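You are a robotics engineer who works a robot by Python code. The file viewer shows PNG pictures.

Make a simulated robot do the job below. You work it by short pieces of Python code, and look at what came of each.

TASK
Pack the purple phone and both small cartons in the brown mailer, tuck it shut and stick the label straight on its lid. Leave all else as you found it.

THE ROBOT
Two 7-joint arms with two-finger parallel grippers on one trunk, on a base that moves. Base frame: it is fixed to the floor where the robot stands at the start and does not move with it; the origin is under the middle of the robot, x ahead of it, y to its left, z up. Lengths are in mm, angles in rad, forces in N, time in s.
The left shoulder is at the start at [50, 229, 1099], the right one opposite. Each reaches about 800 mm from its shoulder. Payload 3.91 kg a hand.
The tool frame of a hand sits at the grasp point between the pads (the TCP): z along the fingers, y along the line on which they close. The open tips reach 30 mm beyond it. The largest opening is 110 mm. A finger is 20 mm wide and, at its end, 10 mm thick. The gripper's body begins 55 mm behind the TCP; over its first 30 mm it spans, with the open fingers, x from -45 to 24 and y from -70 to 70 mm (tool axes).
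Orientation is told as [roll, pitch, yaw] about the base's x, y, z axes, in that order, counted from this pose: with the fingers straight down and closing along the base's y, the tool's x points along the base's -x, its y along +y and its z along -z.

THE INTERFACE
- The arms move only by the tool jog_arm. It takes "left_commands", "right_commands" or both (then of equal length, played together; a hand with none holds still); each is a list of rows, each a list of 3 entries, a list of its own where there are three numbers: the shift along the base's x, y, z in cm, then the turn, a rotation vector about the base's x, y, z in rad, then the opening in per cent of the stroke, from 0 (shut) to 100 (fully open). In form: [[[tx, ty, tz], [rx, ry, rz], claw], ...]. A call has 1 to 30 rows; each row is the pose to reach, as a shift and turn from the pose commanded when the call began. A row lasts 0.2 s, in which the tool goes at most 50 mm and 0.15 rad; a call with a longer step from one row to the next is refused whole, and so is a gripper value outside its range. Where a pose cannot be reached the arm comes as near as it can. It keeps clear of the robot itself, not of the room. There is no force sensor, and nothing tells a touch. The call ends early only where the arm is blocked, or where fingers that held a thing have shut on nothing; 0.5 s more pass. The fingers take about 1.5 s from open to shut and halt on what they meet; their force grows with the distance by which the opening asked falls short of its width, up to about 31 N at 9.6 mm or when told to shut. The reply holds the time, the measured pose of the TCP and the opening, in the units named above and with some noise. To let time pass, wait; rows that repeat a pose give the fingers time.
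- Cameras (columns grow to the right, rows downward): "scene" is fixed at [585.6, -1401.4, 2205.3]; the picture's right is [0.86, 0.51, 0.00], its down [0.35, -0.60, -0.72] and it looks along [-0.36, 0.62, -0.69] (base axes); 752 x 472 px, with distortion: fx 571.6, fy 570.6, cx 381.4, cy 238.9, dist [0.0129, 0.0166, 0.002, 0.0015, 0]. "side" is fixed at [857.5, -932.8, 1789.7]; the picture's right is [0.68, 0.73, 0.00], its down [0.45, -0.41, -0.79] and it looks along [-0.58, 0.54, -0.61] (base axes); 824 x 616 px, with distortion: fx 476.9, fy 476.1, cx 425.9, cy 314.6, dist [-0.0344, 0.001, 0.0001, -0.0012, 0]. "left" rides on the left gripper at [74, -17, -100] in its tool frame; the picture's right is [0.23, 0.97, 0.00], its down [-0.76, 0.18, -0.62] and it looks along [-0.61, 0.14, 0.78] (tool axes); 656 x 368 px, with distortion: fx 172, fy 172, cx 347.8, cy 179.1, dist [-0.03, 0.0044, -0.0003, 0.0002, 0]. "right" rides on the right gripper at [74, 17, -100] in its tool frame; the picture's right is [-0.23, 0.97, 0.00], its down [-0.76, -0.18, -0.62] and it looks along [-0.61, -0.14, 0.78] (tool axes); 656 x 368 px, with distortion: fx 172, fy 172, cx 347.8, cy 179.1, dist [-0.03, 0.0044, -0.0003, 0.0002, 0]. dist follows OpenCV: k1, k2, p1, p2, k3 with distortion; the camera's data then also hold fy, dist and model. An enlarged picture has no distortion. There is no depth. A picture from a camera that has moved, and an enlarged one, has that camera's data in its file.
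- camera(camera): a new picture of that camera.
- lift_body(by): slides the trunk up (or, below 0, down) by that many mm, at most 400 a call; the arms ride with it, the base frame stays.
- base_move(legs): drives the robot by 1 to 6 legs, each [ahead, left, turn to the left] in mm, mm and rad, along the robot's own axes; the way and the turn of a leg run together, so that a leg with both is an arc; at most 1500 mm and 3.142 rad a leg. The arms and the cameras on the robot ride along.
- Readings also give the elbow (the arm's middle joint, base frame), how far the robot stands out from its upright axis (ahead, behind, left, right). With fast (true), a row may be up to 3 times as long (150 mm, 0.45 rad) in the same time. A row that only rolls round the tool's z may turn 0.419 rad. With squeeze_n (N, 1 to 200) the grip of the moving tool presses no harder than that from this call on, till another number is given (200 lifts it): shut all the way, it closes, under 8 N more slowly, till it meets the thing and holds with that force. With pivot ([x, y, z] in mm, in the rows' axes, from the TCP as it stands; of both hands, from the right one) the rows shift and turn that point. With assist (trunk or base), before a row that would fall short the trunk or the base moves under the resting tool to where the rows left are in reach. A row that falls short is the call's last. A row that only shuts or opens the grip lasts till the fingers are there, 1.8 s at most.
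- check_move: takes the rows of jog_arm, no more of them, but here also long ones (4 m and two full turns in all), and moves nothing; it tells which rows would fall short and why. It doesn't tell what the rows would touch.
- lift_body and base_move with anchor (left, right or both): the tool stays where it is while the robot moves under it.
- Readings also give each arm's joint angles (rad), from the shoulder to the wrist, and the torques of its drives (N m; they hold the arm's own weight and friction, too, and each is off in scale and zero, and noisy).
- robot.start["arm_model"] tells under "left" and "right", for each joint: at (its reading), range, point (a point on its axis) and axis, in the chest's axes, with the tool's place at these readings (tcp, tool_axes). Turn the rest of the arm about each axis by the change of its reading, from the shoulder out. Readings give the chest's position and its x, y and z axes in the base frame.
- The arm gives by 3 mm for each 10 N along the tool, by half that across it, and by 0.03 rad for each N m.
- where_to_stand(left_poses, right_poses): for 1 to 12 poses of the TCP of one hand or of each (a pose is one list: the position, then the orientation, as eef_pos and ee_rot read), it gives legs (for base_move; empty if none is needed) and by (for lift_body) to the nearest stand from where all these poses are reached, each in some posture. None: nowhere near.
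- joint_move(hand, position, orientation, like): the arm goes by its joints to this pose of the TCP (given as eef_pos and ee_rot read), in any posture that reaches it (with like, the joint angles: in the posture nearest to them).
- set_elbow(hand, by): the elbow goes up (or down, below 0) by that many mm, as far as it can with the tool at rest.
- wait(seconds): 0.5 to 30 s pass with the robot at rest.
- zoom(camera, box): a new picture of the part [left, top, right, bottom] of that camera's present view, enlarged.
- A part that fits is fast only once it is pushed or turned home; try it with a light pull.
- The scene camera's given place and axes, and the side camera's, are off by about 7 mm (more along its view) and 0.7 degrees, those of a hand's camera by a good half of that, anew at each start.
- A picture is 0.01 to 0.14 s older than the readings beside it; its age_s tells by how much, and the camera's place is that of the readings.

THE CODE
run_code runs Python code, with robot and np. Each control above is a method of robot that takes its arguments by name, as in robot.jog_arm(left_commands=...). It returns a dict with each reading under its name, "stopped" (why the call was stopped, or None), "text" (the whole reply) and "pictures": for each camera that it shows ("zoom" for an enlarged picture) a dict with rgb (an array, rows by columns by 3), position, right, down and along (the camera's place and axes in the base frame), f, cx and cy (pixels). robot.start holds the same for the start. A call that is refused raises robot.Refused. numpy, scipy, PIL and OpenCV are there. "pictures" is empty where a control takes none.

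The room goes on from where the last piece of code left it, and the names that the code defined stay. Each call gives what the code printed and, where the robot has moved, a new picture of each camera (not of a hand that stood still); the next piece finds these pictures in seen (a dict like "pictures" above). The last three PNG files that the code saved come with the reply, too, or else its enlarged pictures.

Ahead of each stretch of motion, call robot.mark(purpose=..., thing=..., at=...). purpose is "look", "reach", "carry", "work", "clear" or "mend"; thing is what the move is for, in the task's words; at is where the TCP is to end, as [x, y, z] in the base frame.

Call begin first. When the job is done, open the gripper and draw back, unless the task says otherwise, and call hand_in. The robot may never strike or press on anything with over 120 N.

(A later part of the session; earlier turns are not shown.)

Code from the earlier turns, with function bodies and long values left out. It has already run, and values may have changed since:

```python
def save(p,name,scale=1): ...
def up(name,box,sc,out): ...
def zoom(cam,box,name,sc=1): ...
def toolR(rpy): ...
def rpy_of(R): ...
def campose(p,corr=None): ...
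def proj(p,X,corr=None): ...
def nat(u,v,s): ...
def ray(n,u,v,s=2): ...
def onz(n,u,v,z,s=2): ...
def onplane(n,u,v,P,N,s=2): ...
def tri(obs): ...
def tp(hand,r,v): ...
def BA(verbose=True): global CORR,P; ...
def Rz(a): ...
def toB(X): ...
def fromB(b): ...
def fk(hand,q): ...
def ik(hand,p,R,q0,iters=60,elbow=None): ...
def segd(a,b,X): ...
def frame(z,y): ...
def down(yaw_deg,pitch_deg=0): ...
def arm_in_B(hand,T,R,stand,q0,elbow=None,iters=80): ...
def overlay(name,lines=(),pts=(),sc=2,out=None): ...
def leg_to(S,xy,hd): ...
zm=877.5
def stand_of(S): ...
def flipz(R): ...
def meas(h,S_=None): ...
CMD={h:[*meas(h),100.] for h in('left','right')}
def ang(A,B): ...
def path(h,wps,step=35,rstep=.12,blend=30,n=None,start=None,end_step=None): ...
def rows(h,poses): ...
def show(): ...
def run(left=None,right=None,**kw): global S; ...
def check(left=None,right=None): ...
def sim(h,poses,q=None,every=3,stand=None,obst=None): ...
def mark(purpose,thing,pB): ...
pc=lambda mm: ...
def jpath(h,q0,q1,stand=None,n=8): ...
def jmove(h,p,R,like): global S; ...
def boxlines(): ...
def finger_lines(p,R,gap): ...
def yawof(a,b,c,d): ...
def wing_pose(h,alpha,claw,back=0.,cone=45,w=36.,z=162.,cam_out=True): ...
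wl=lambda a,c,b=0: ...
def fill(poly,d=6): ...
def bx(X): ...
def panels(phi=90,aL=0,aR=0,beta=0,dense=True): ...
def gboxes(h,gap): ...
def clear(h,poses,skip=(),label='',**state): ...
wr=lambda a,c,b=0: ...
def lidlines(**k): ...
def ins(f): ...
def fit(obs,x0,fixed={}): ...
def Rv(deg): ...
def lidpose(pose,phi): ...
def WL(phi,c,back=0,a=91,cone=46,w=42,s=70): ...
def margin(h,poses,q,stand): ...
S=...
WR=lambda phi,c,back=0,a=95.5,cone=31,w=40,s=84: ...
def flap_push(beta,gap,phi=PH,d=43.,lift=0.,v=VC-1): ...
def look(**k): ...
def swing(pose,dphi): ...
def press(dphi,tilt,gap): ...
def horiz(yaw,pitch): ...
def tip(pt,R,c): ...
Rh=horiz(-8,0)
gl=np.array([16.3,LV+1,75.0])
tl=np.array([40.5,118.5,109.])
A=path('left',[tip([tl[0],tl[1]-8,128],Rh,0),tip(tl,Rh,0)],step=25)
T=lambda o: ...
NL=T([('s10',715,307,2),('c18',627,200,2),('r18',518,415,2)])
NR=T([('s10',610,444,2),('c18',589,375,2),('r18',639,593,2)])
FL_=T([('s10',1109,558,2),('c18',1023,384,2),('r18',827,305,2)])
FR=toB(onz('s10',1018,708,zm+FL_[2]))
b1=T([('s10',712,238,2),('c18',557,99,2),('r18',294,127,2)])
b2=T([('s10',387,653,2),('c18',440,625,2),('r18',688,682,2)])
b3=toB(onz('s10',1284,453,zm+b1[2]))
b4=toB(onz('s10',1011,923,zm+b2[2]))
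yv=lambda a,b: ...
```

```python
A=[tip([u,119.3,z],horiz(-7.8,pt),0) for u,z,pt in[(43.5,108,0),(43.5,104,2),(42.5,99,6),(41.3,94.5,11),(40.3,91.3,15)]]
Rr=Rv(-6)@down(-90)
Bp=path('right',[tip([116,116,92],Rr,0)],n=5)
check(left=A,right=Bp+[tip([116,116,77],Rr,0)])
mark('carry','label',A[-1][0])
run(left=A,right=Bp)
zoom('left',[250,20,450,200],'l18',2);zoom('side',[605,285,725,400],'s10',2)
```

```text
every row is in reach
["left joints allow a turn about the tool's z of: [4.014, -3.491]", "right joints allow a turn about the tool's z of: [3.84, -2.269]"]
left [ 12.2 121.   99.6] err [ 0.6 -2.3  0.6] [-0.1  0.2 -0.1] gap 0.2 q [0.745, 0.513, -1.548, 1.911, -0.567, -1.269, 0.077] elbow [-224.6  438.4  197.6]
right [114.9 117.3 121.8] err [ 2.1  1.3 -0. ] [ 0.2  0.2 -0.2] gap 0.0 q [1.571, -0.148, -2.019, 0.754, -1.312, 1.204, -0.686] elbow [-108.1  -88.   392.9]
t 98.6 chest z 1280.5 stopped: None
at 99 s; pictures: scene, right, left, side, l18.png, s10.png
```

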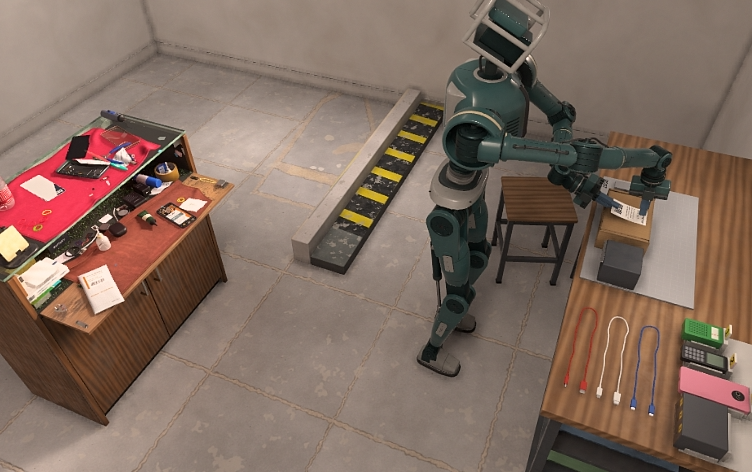

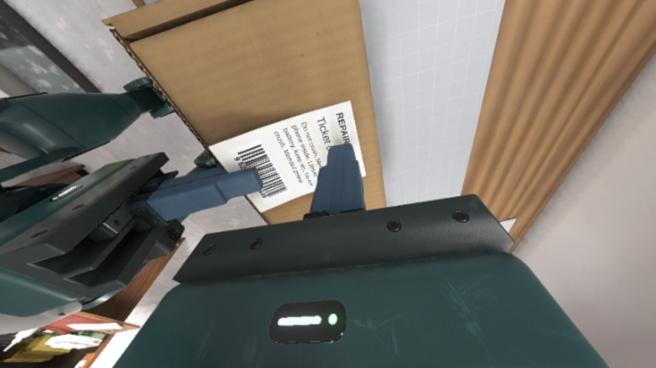

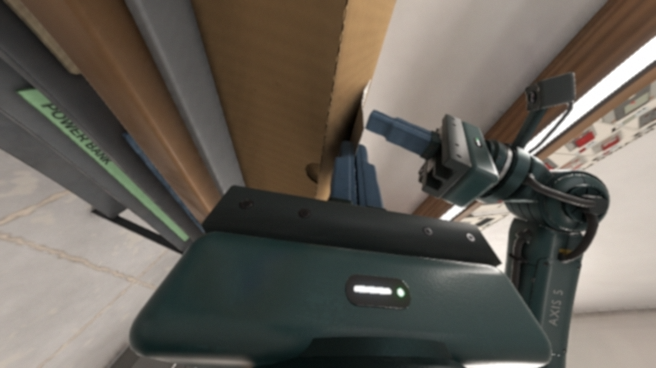

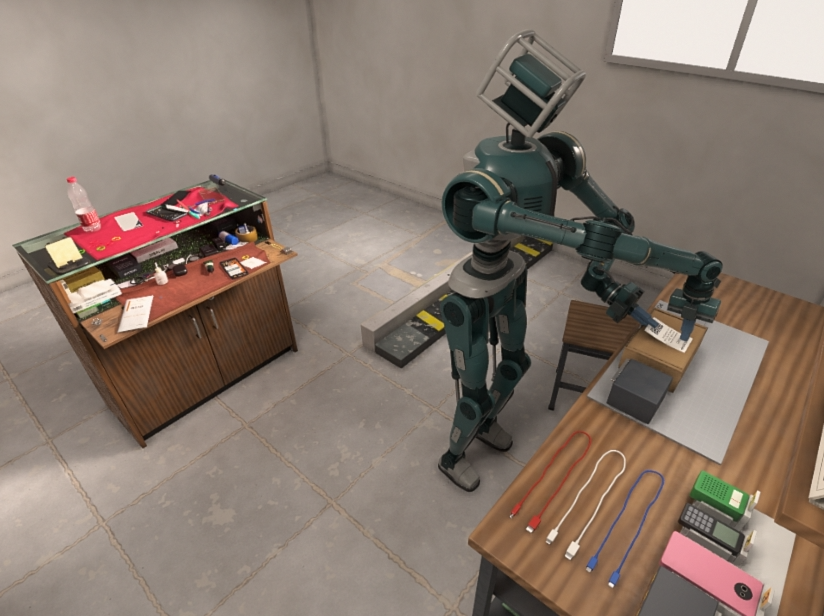

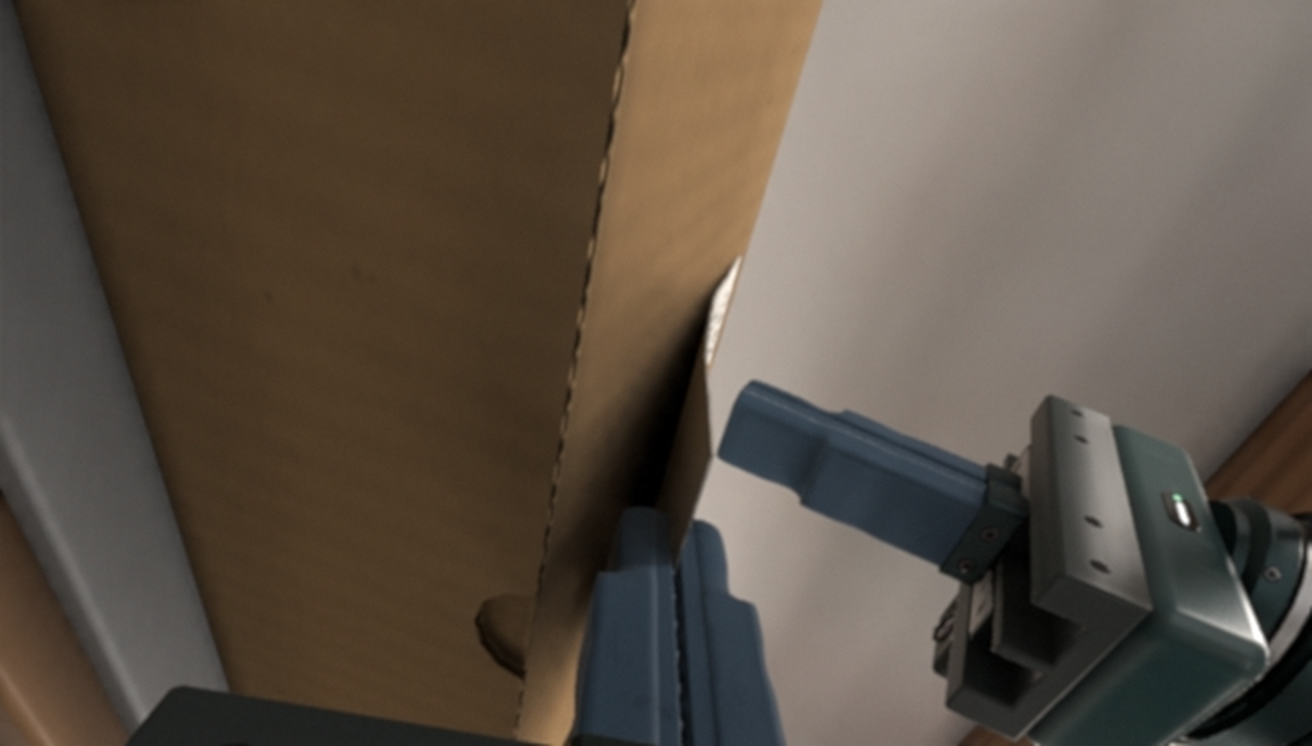

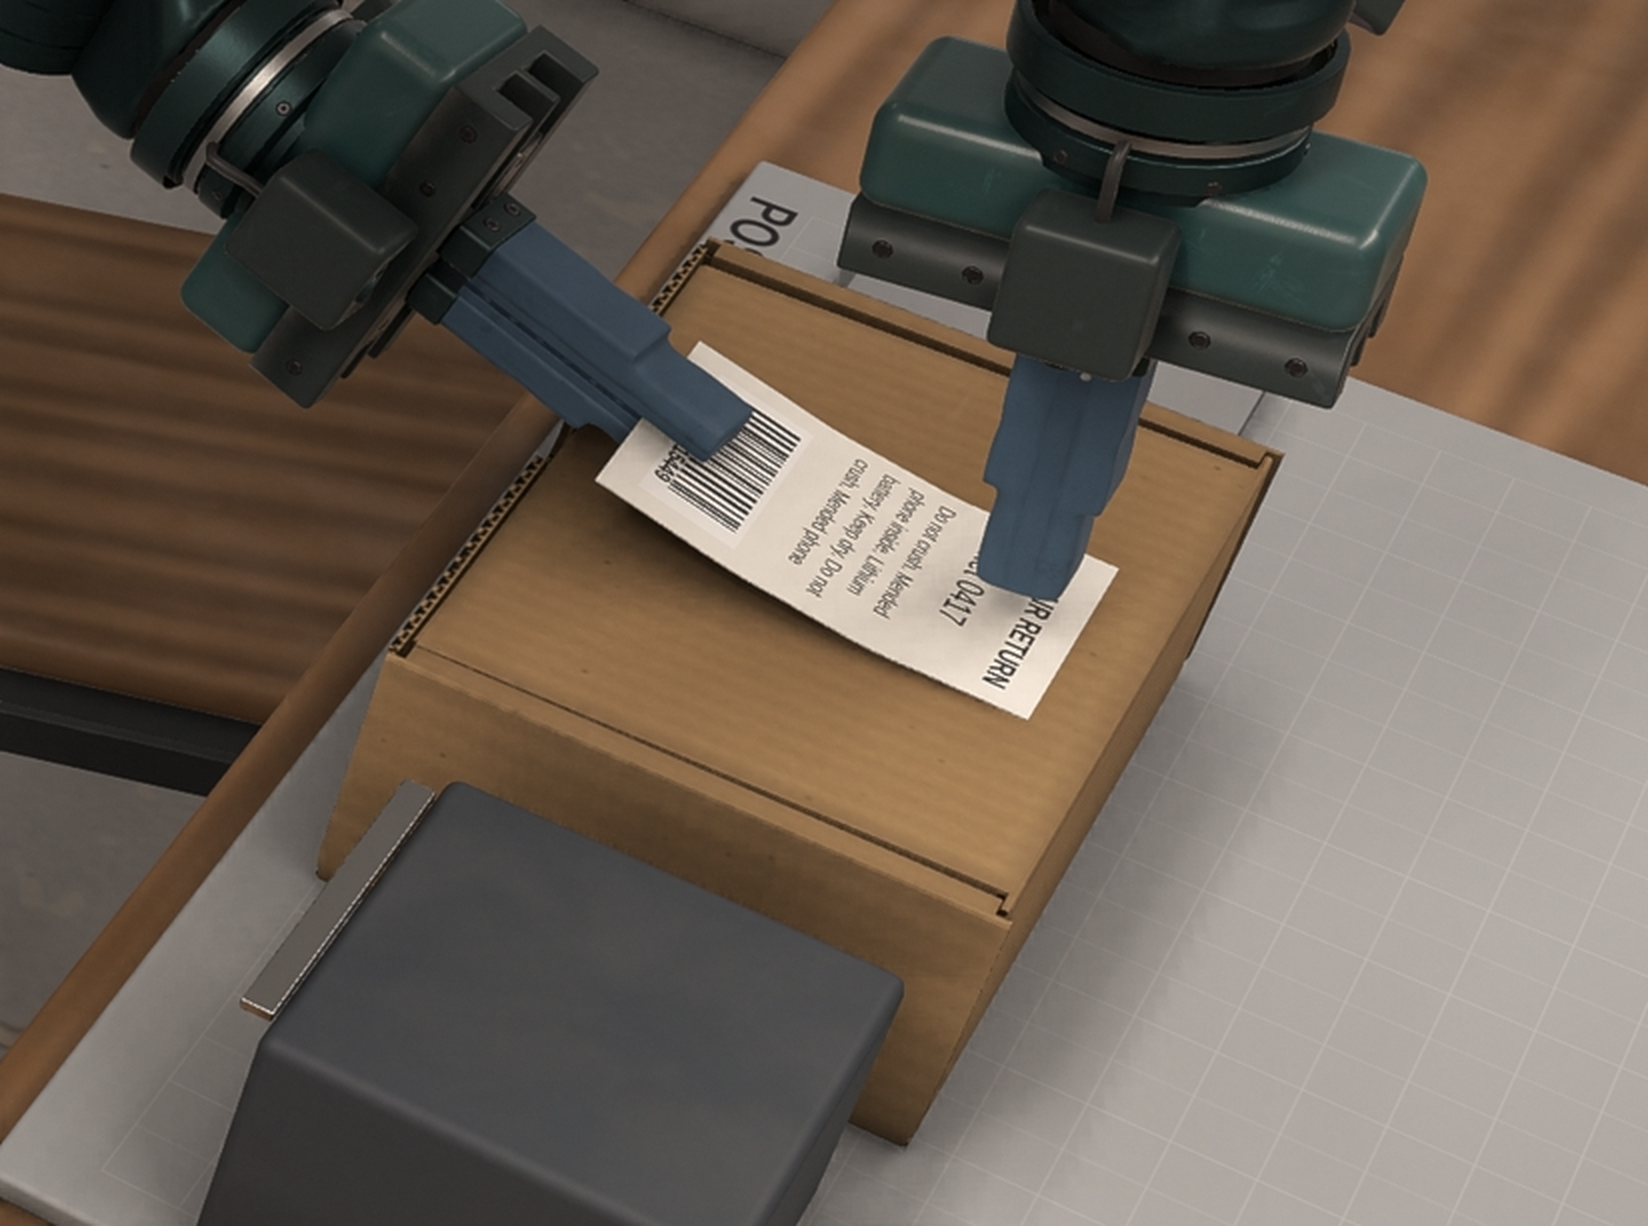

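```python
print(meas('left'),meas('right'))
print(CMD)
zoom('side',[605,285,725,400],'s20',2); zoom('left',[250,20,450,200],'l20',2); zoom('right',[150,0,400,230],'r20',2)
```

```text
(array([ 12.2, 121. ,  99.6]), array([[ 0.1,  0.3,  1. ],
       [ 1. ,  0. , -0.1],
       [-0. ,  1. , -0.3]])) (array([114.9, 117.3, 121.8]), array([[ 0. ,  1. ,  0.1],
       [ 1. , -0. ,  0. ],
       [ 0. ,  0.1, -1. ]]))
{'left': [array([ 11.6, 123.4,  99. ]), array([[ 0.1,  0.3,  1. ],
       [ 1. ,  0. , -0.1],
       [-0. ,  1. , -0.3]]), 0], 'right': [array([112.9, 116. , 121.8]), array([[-0. ,  1. ,  0.1],
       [ 1. ,  0. ,  0. ],
       [ 0. ,  0.1, -1. ]]), 0.0]}
at 99 s; pictures: s20.png, l20.png, r20.png
```

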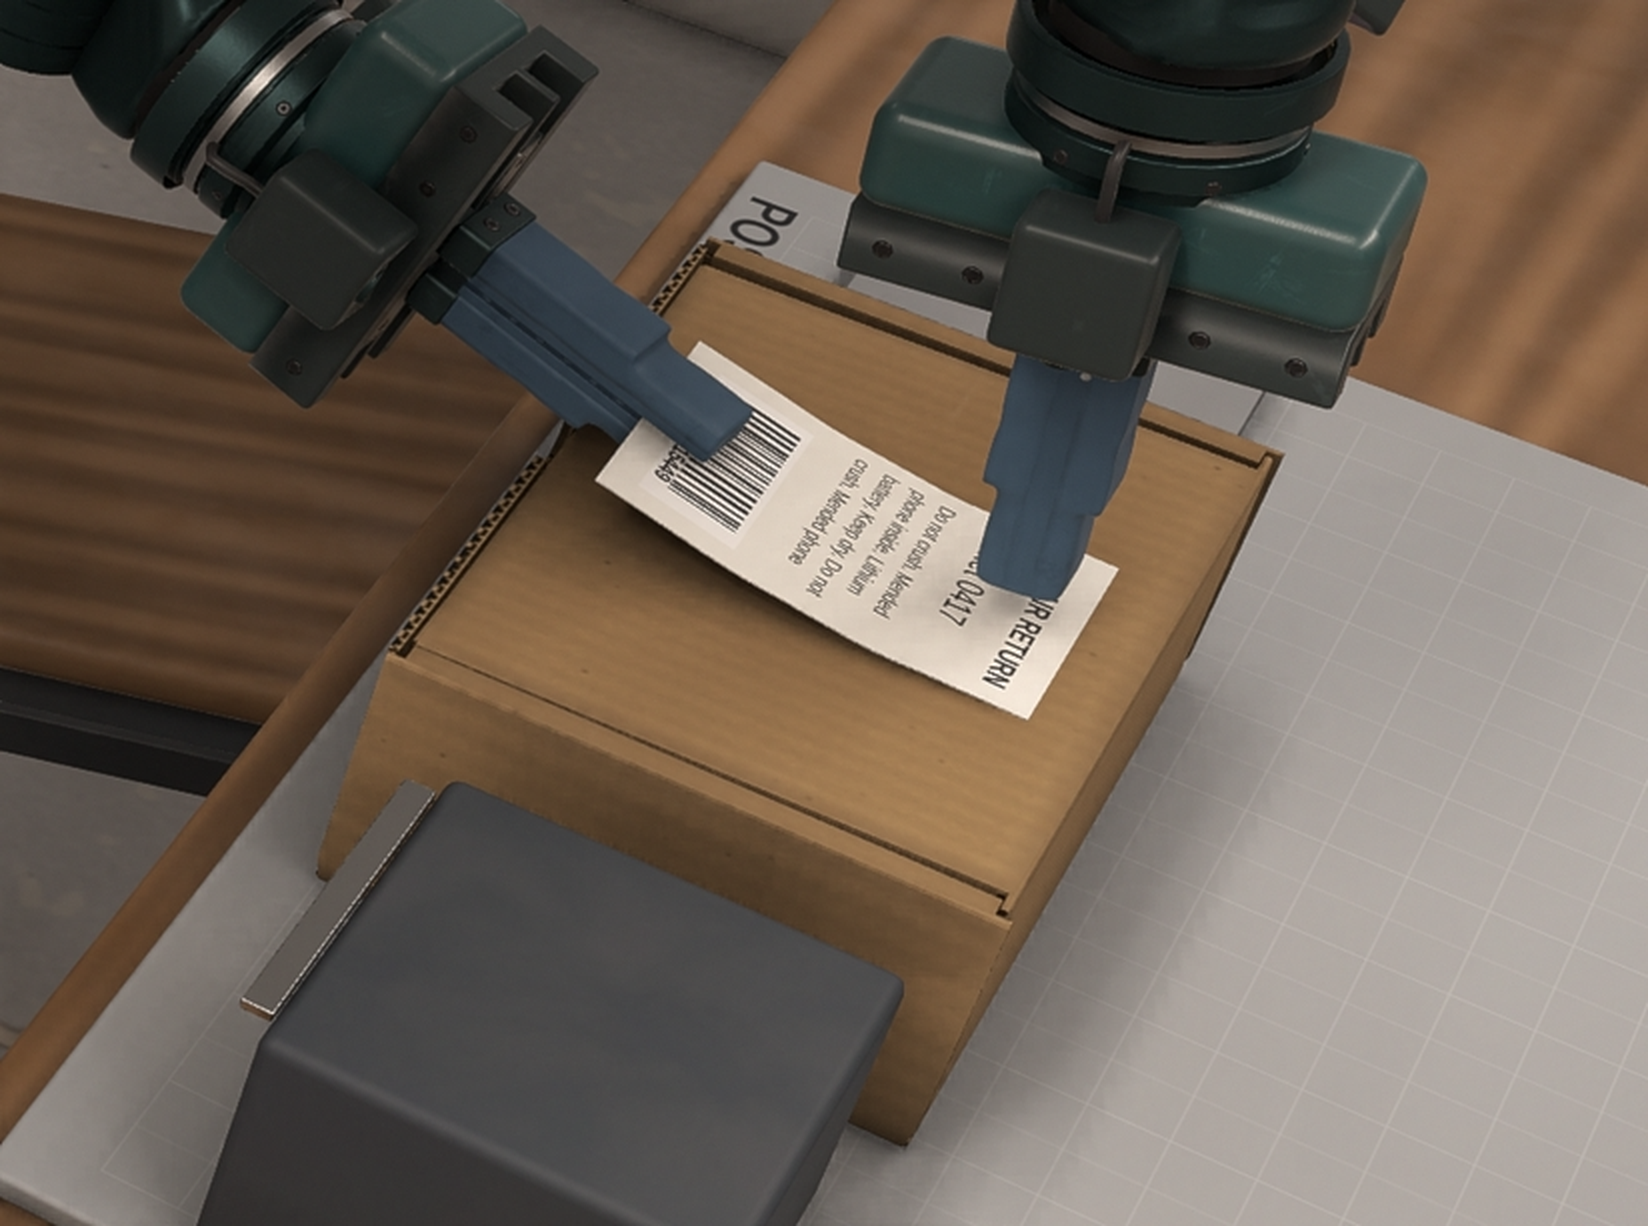

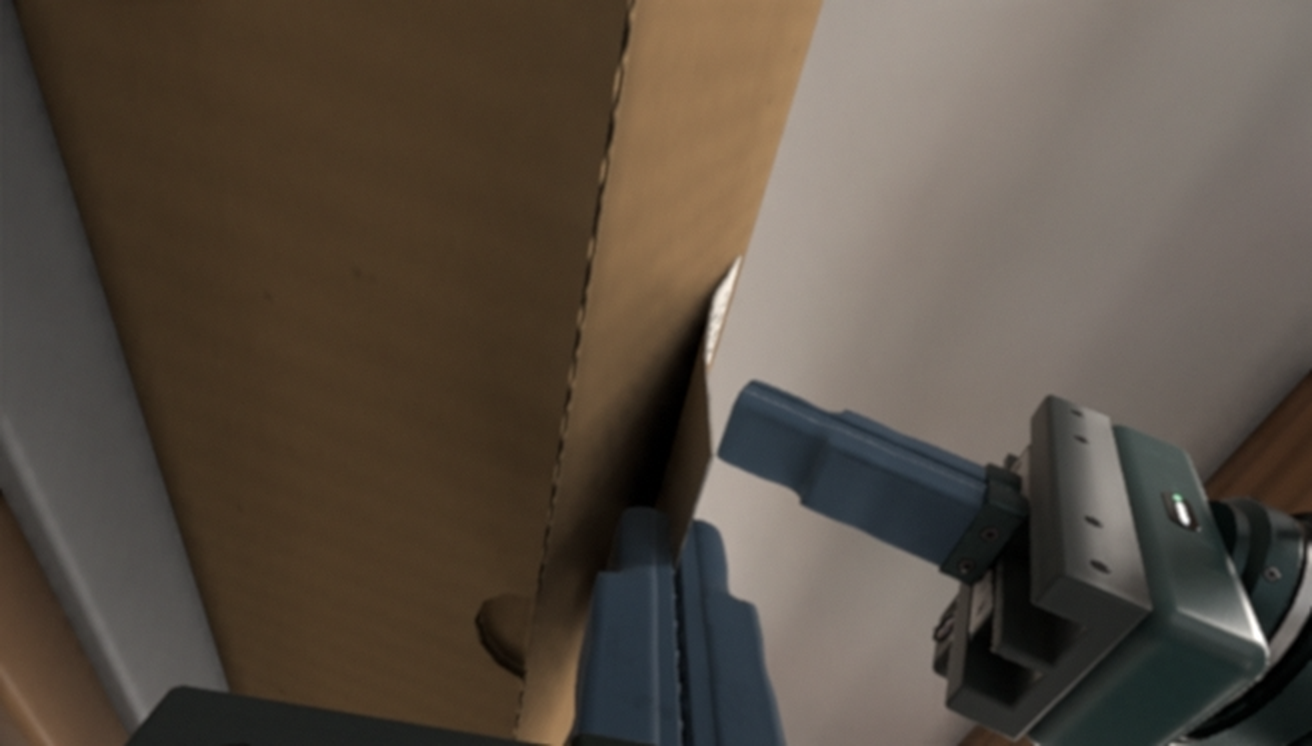

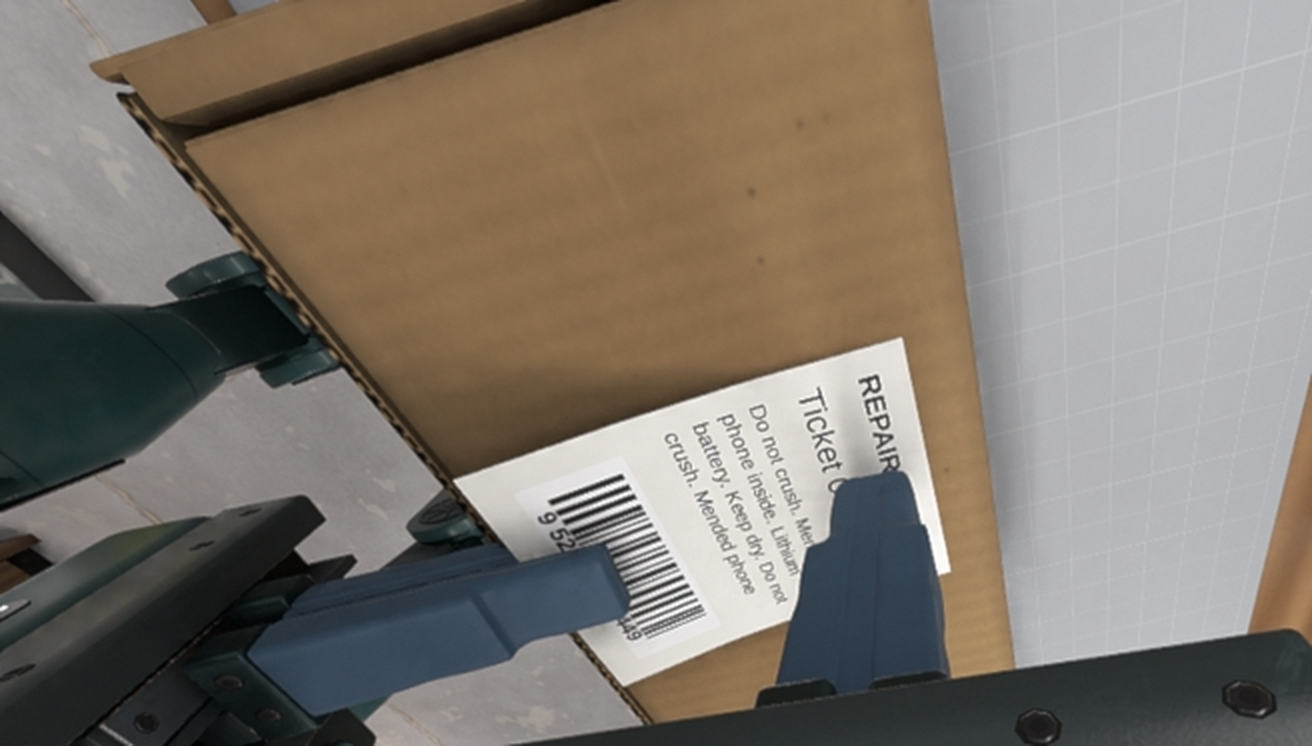

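```python
tq0=np.array(S['right_joint_torques']) if 'right_joint_torques' in S else None
print([k for k in S.keys()])
g=tip([116,116,77.2],Rr,0)
mark('work','label',g[0])
run(right=path('right',[g],n=4))
print(meas('right')[0]+30*meas('right')[1][:,2])
zoom('side',[605,285,725,400],'s21',2); zoom('left',[250,20,450,200],'l21',2); zoom('right',[150,0,400,230],'r21',2)
```

```text
['stopped', 'text', 'time', 'left_eef_pos', 'left_ee_rot', 'left_finger_gap', 'left_joint angles', 'left_joint torques', 'left_elbow', 'right_eef_pos', 'right_ee_rot', 'right_finger_gap', 'right_joint angles', 'right_joint torques', 'right_elbow', "left joints allow a turn about the tool's z of", "right joints allow a turn about the tool's z of", 'trunk travel left (down, up)', 'robot x, y, heading', 'stands out', 'chest position', 'chest axes', 'pictures']
["right joints allow a turn about the tool's z of: [3.84, -2.269]"]
left [ 12.2 121.2  99.6] err [ 0.6 -2.1  0.6] [-0.1  0.2 -0.2] gap 0.2 q [0.745, 0.513, -1.548, 1.908, -0.569, -1.269, 0.079] elbow [-224.6  438.4  197.6]
right [114.1 117.  109.2] err [1.2 1.  2.2] [ 0.1  0.1 -0.1] gap 0.0 q [1.543, -0.157, -2.028, 0.73, -1.323, 1.185, -0.695] elbow [-107.5  -87.8  387.4]
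t 99.6 chest z 1280.6 stopped: None
[117.2 117.   79.4]
at 100 s; pictures: scene, right, side, s21.png, l21.png, r21.png
```

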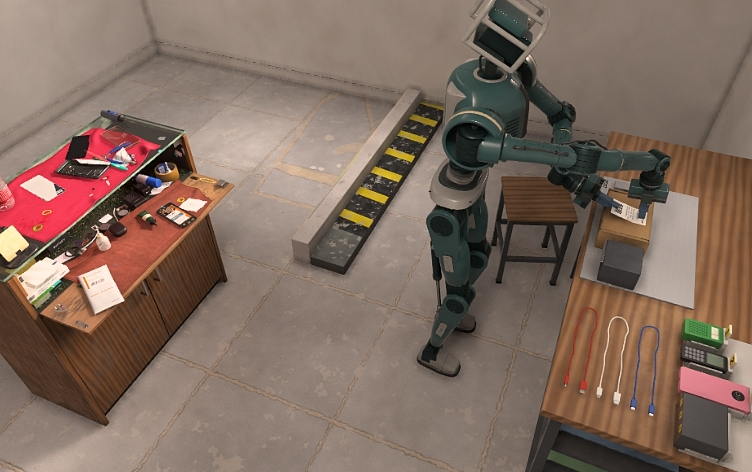

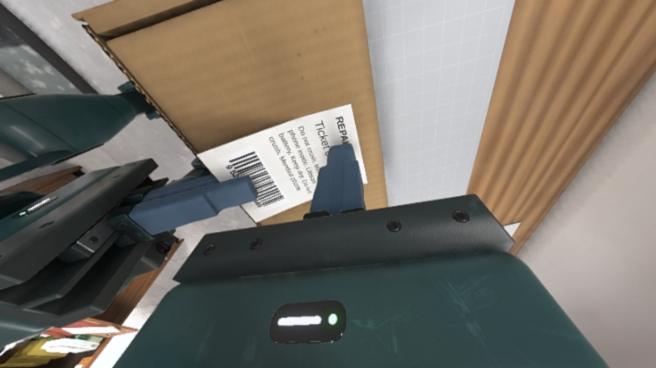

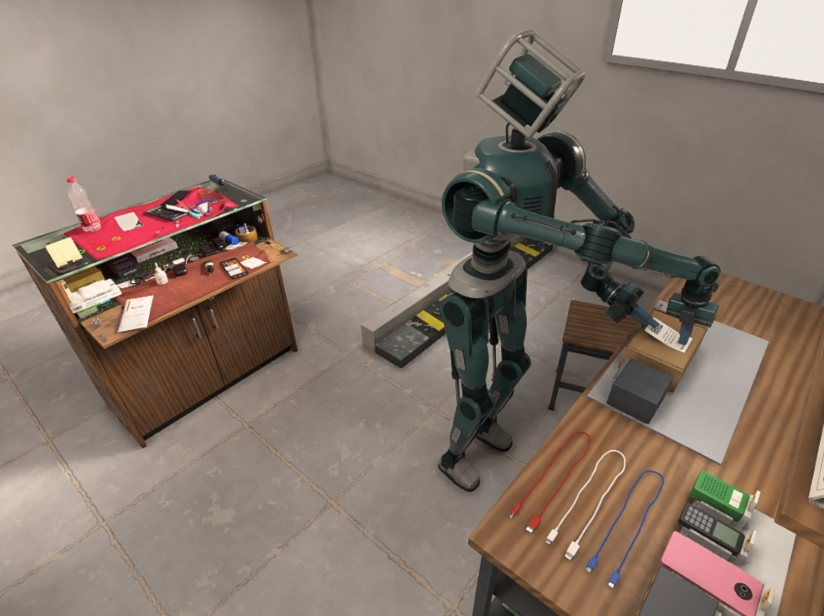

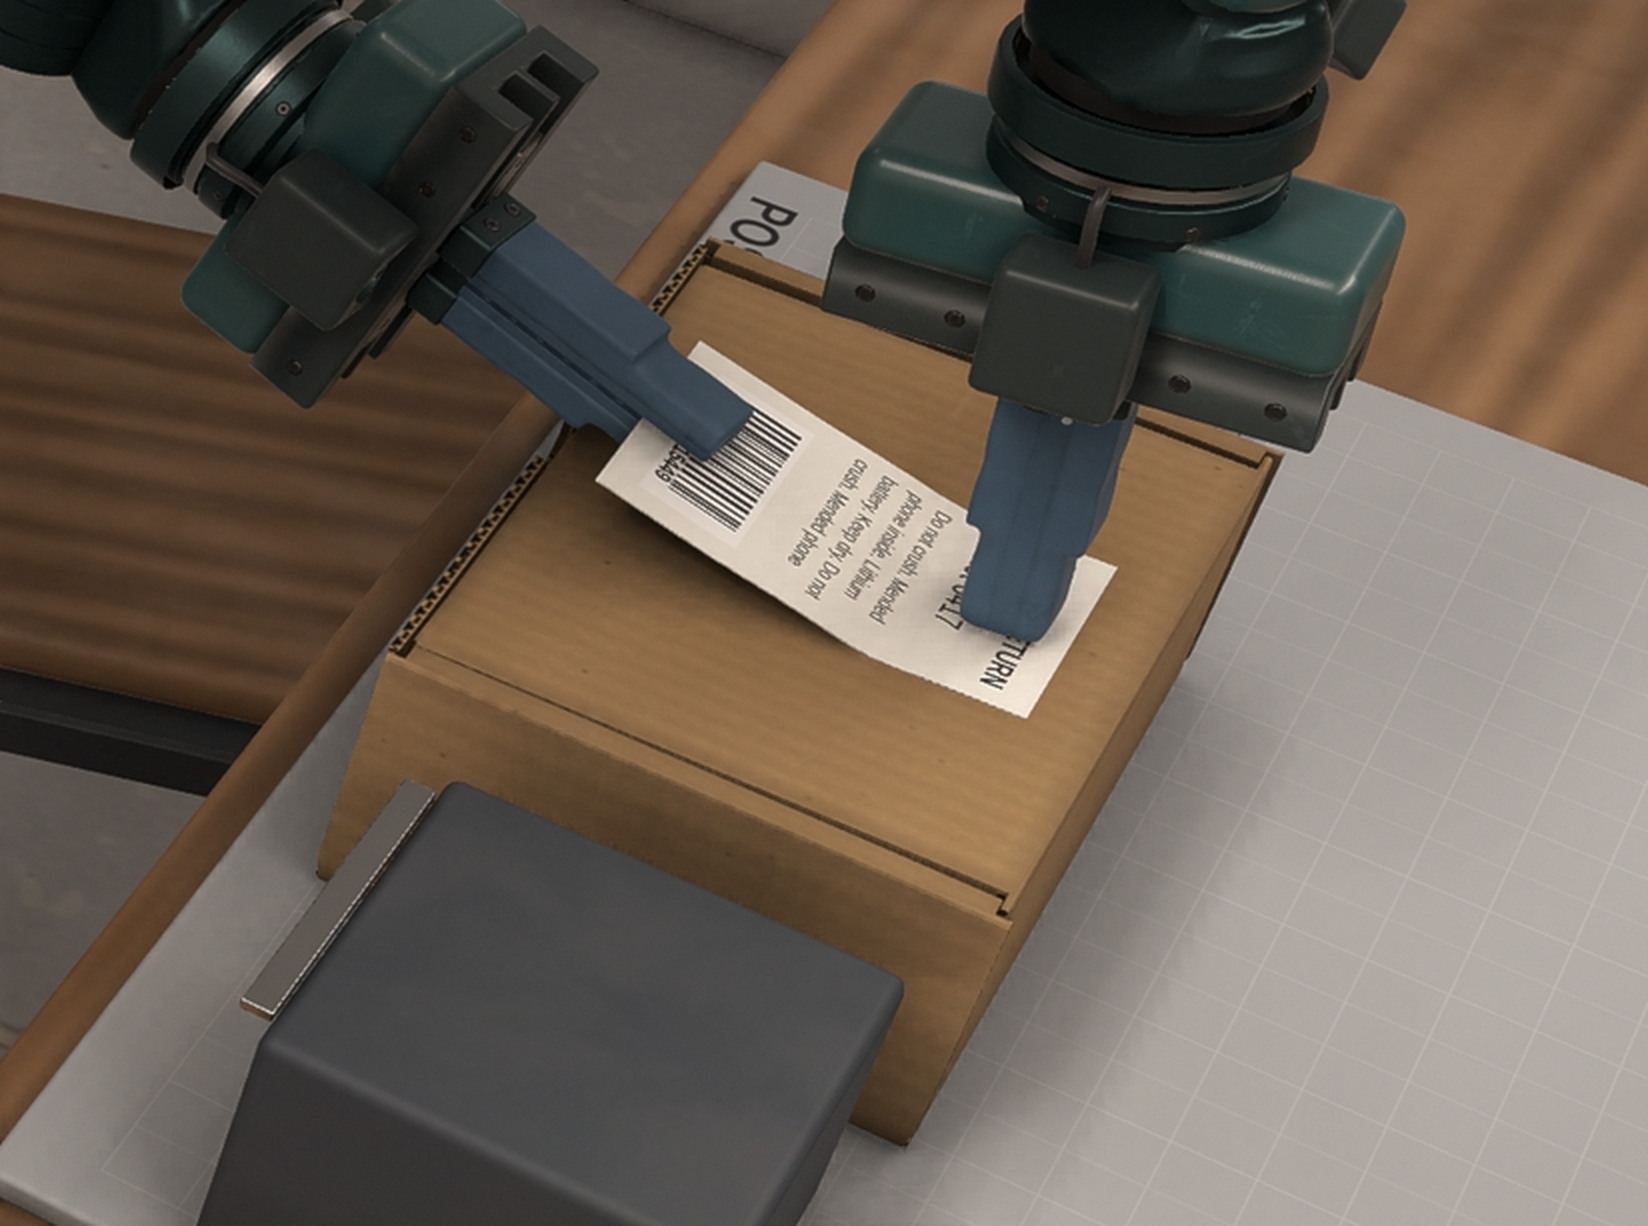

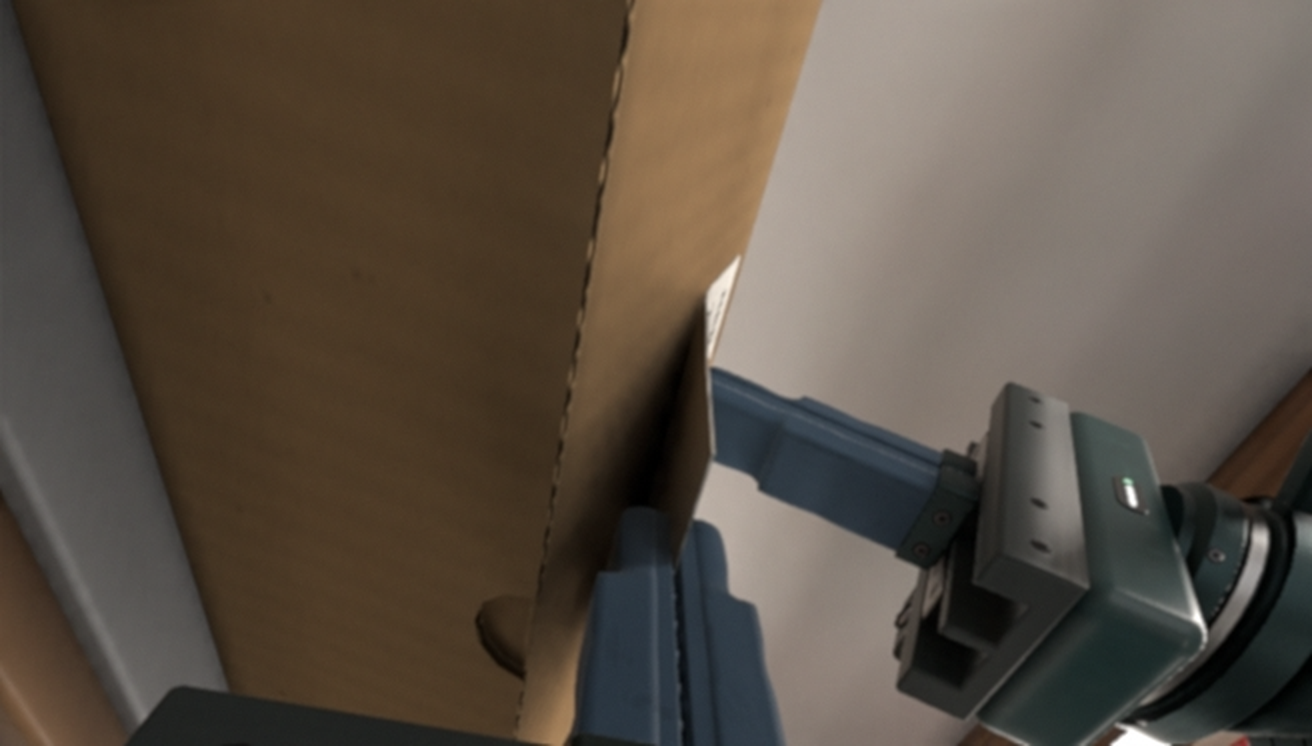

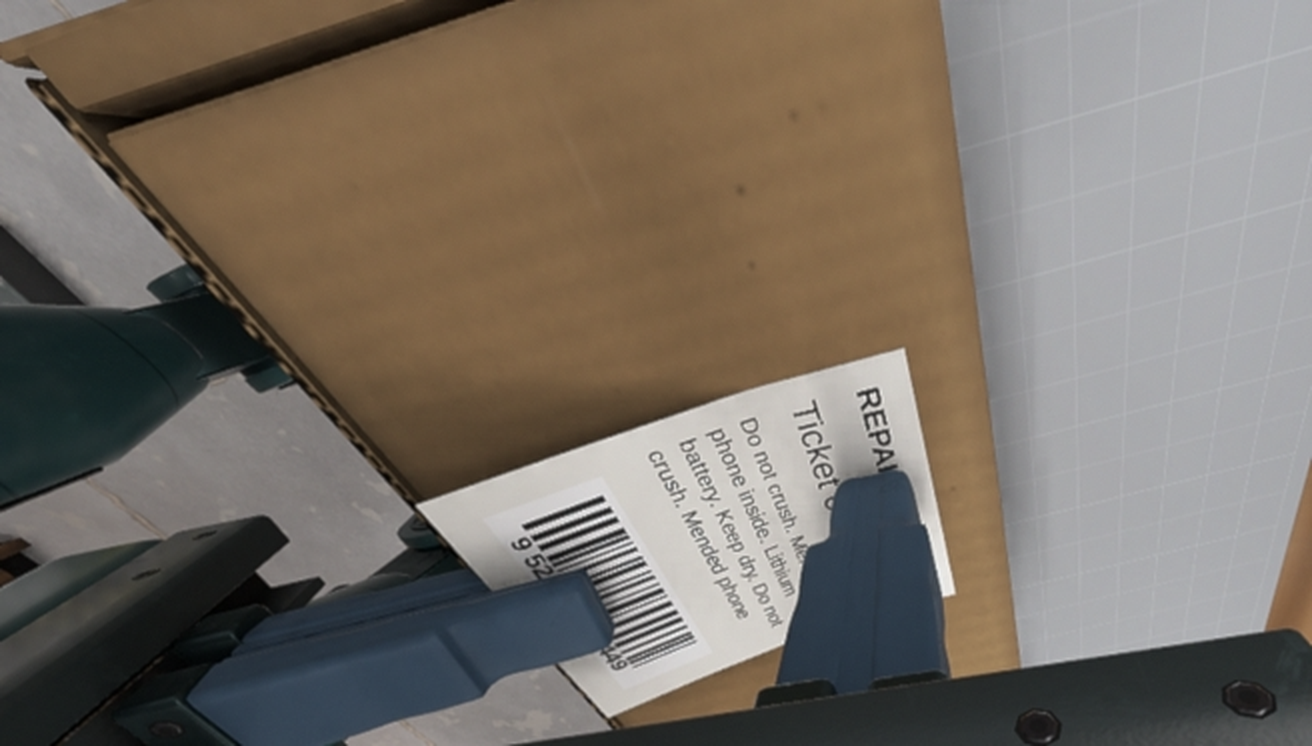

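```python
RL=CMD['left'][1]; p0=np.array([40.3,119.3,91.3]); az=RL[:,2]; ay=RL[:,1]
print(az,ay)
a=tip(p0+np.array([0,0,2.0]),RL,pc(6))
b=tip(p0+np.array([0,0,2.0])-45*az,RL,pc(7))
c=tip([-65,200,135],horiz(-15,15),60)
P=[a,a,a]+path('left',[b,c],step=25,blend=15,start=a)
check(left=P)
for p in P: print((p[0]+30*p[1][:,2]).round(1),round(p[2],1))
```

```text
[ 1.  -0.1 -0.3] [0.3 0.  1. ]
every row is in reach
[ 40.3 119.3  93.3] 5.5
[ 40.3 119.3  93.3] 5.5
[ 40.3 119.3  93.3] 5.5
[ 29.3 120.9  96.2] 5.7
[  7.5 124.2 102.1] 6.1
[-10.1 134.3 108.4] 12.7
[-23.8 150.7 115. ] 24.5
[-37.5 167.1 121.7] 36.4
[-51.2 183.5 128.3] 48.2
[-60.9 195.1 133. ] 56.5
[-65. 200. 135.] 60.0
at 100 s; pictures: scene, side
```

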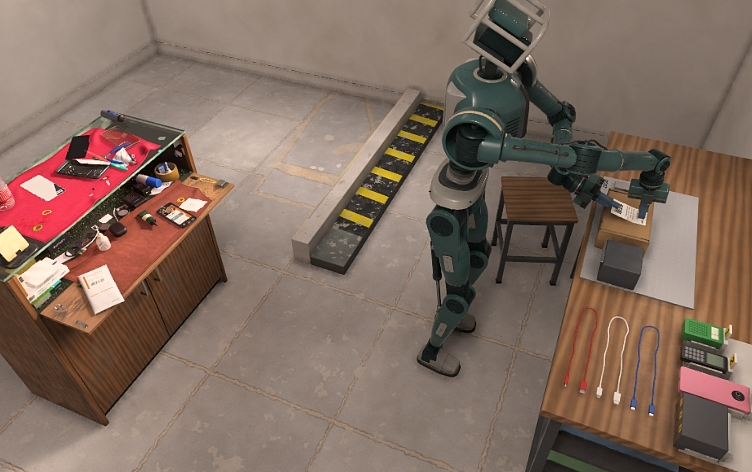

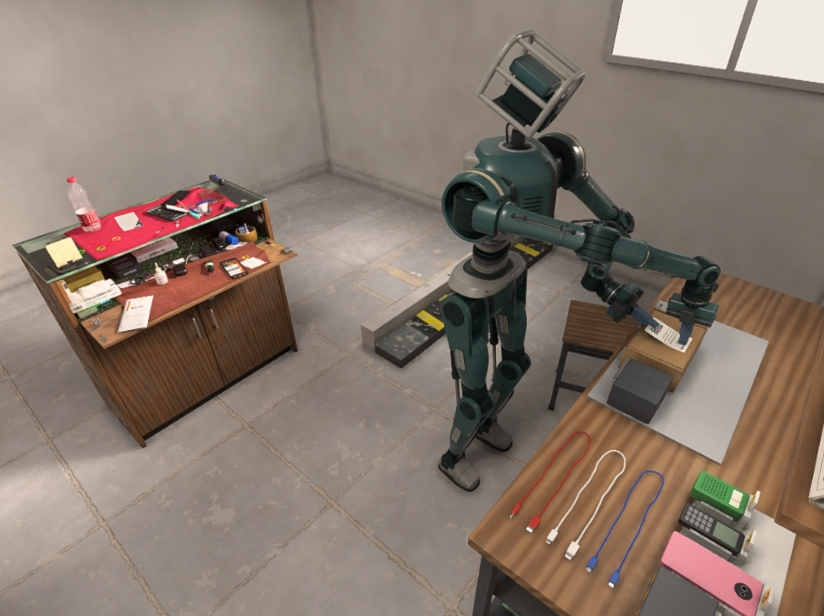

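```python
b=tip(p0+np.array([0,0,2.0])-50*az,RL,pc(6))
mark('clear','label',b[0])
run(left=[a,a]+path('left',[b],n=4,start=a))
zoom('side',[605,285,725,400],'s22',2); zoom('left',[250,20,450,200],'l22',2); zoom('right',[150,0,400,230],'r22',2)
```

```text
["left joints allow a turn about the tool's z of: [4.014, -3.491]"]
left [-34.5 129.7 112.9] err [ 1.8 -0.4 -0.9] [-0.1  0.2 -0.2] gap 6.3 q [0.705, 0.565, -1.585, 2.079, -0.616, -1.389, 0.042] elbow [-238.1  455.8  193.9]
right [114.1 117.  109.1] err [1.2 1.  2.1] [ 0.1  0.1 -0.1] gap 0.0 q [1.545, -0.157, -2.028, 0.73, -1.323, 1.187, -0.695] elbow [-109.9  -88.4  383.8]
t 101.2 chest z 1280.0 stopped: None
at 101 s; pictures: scene, left, side, s22.png, l22.png, r22.png
```

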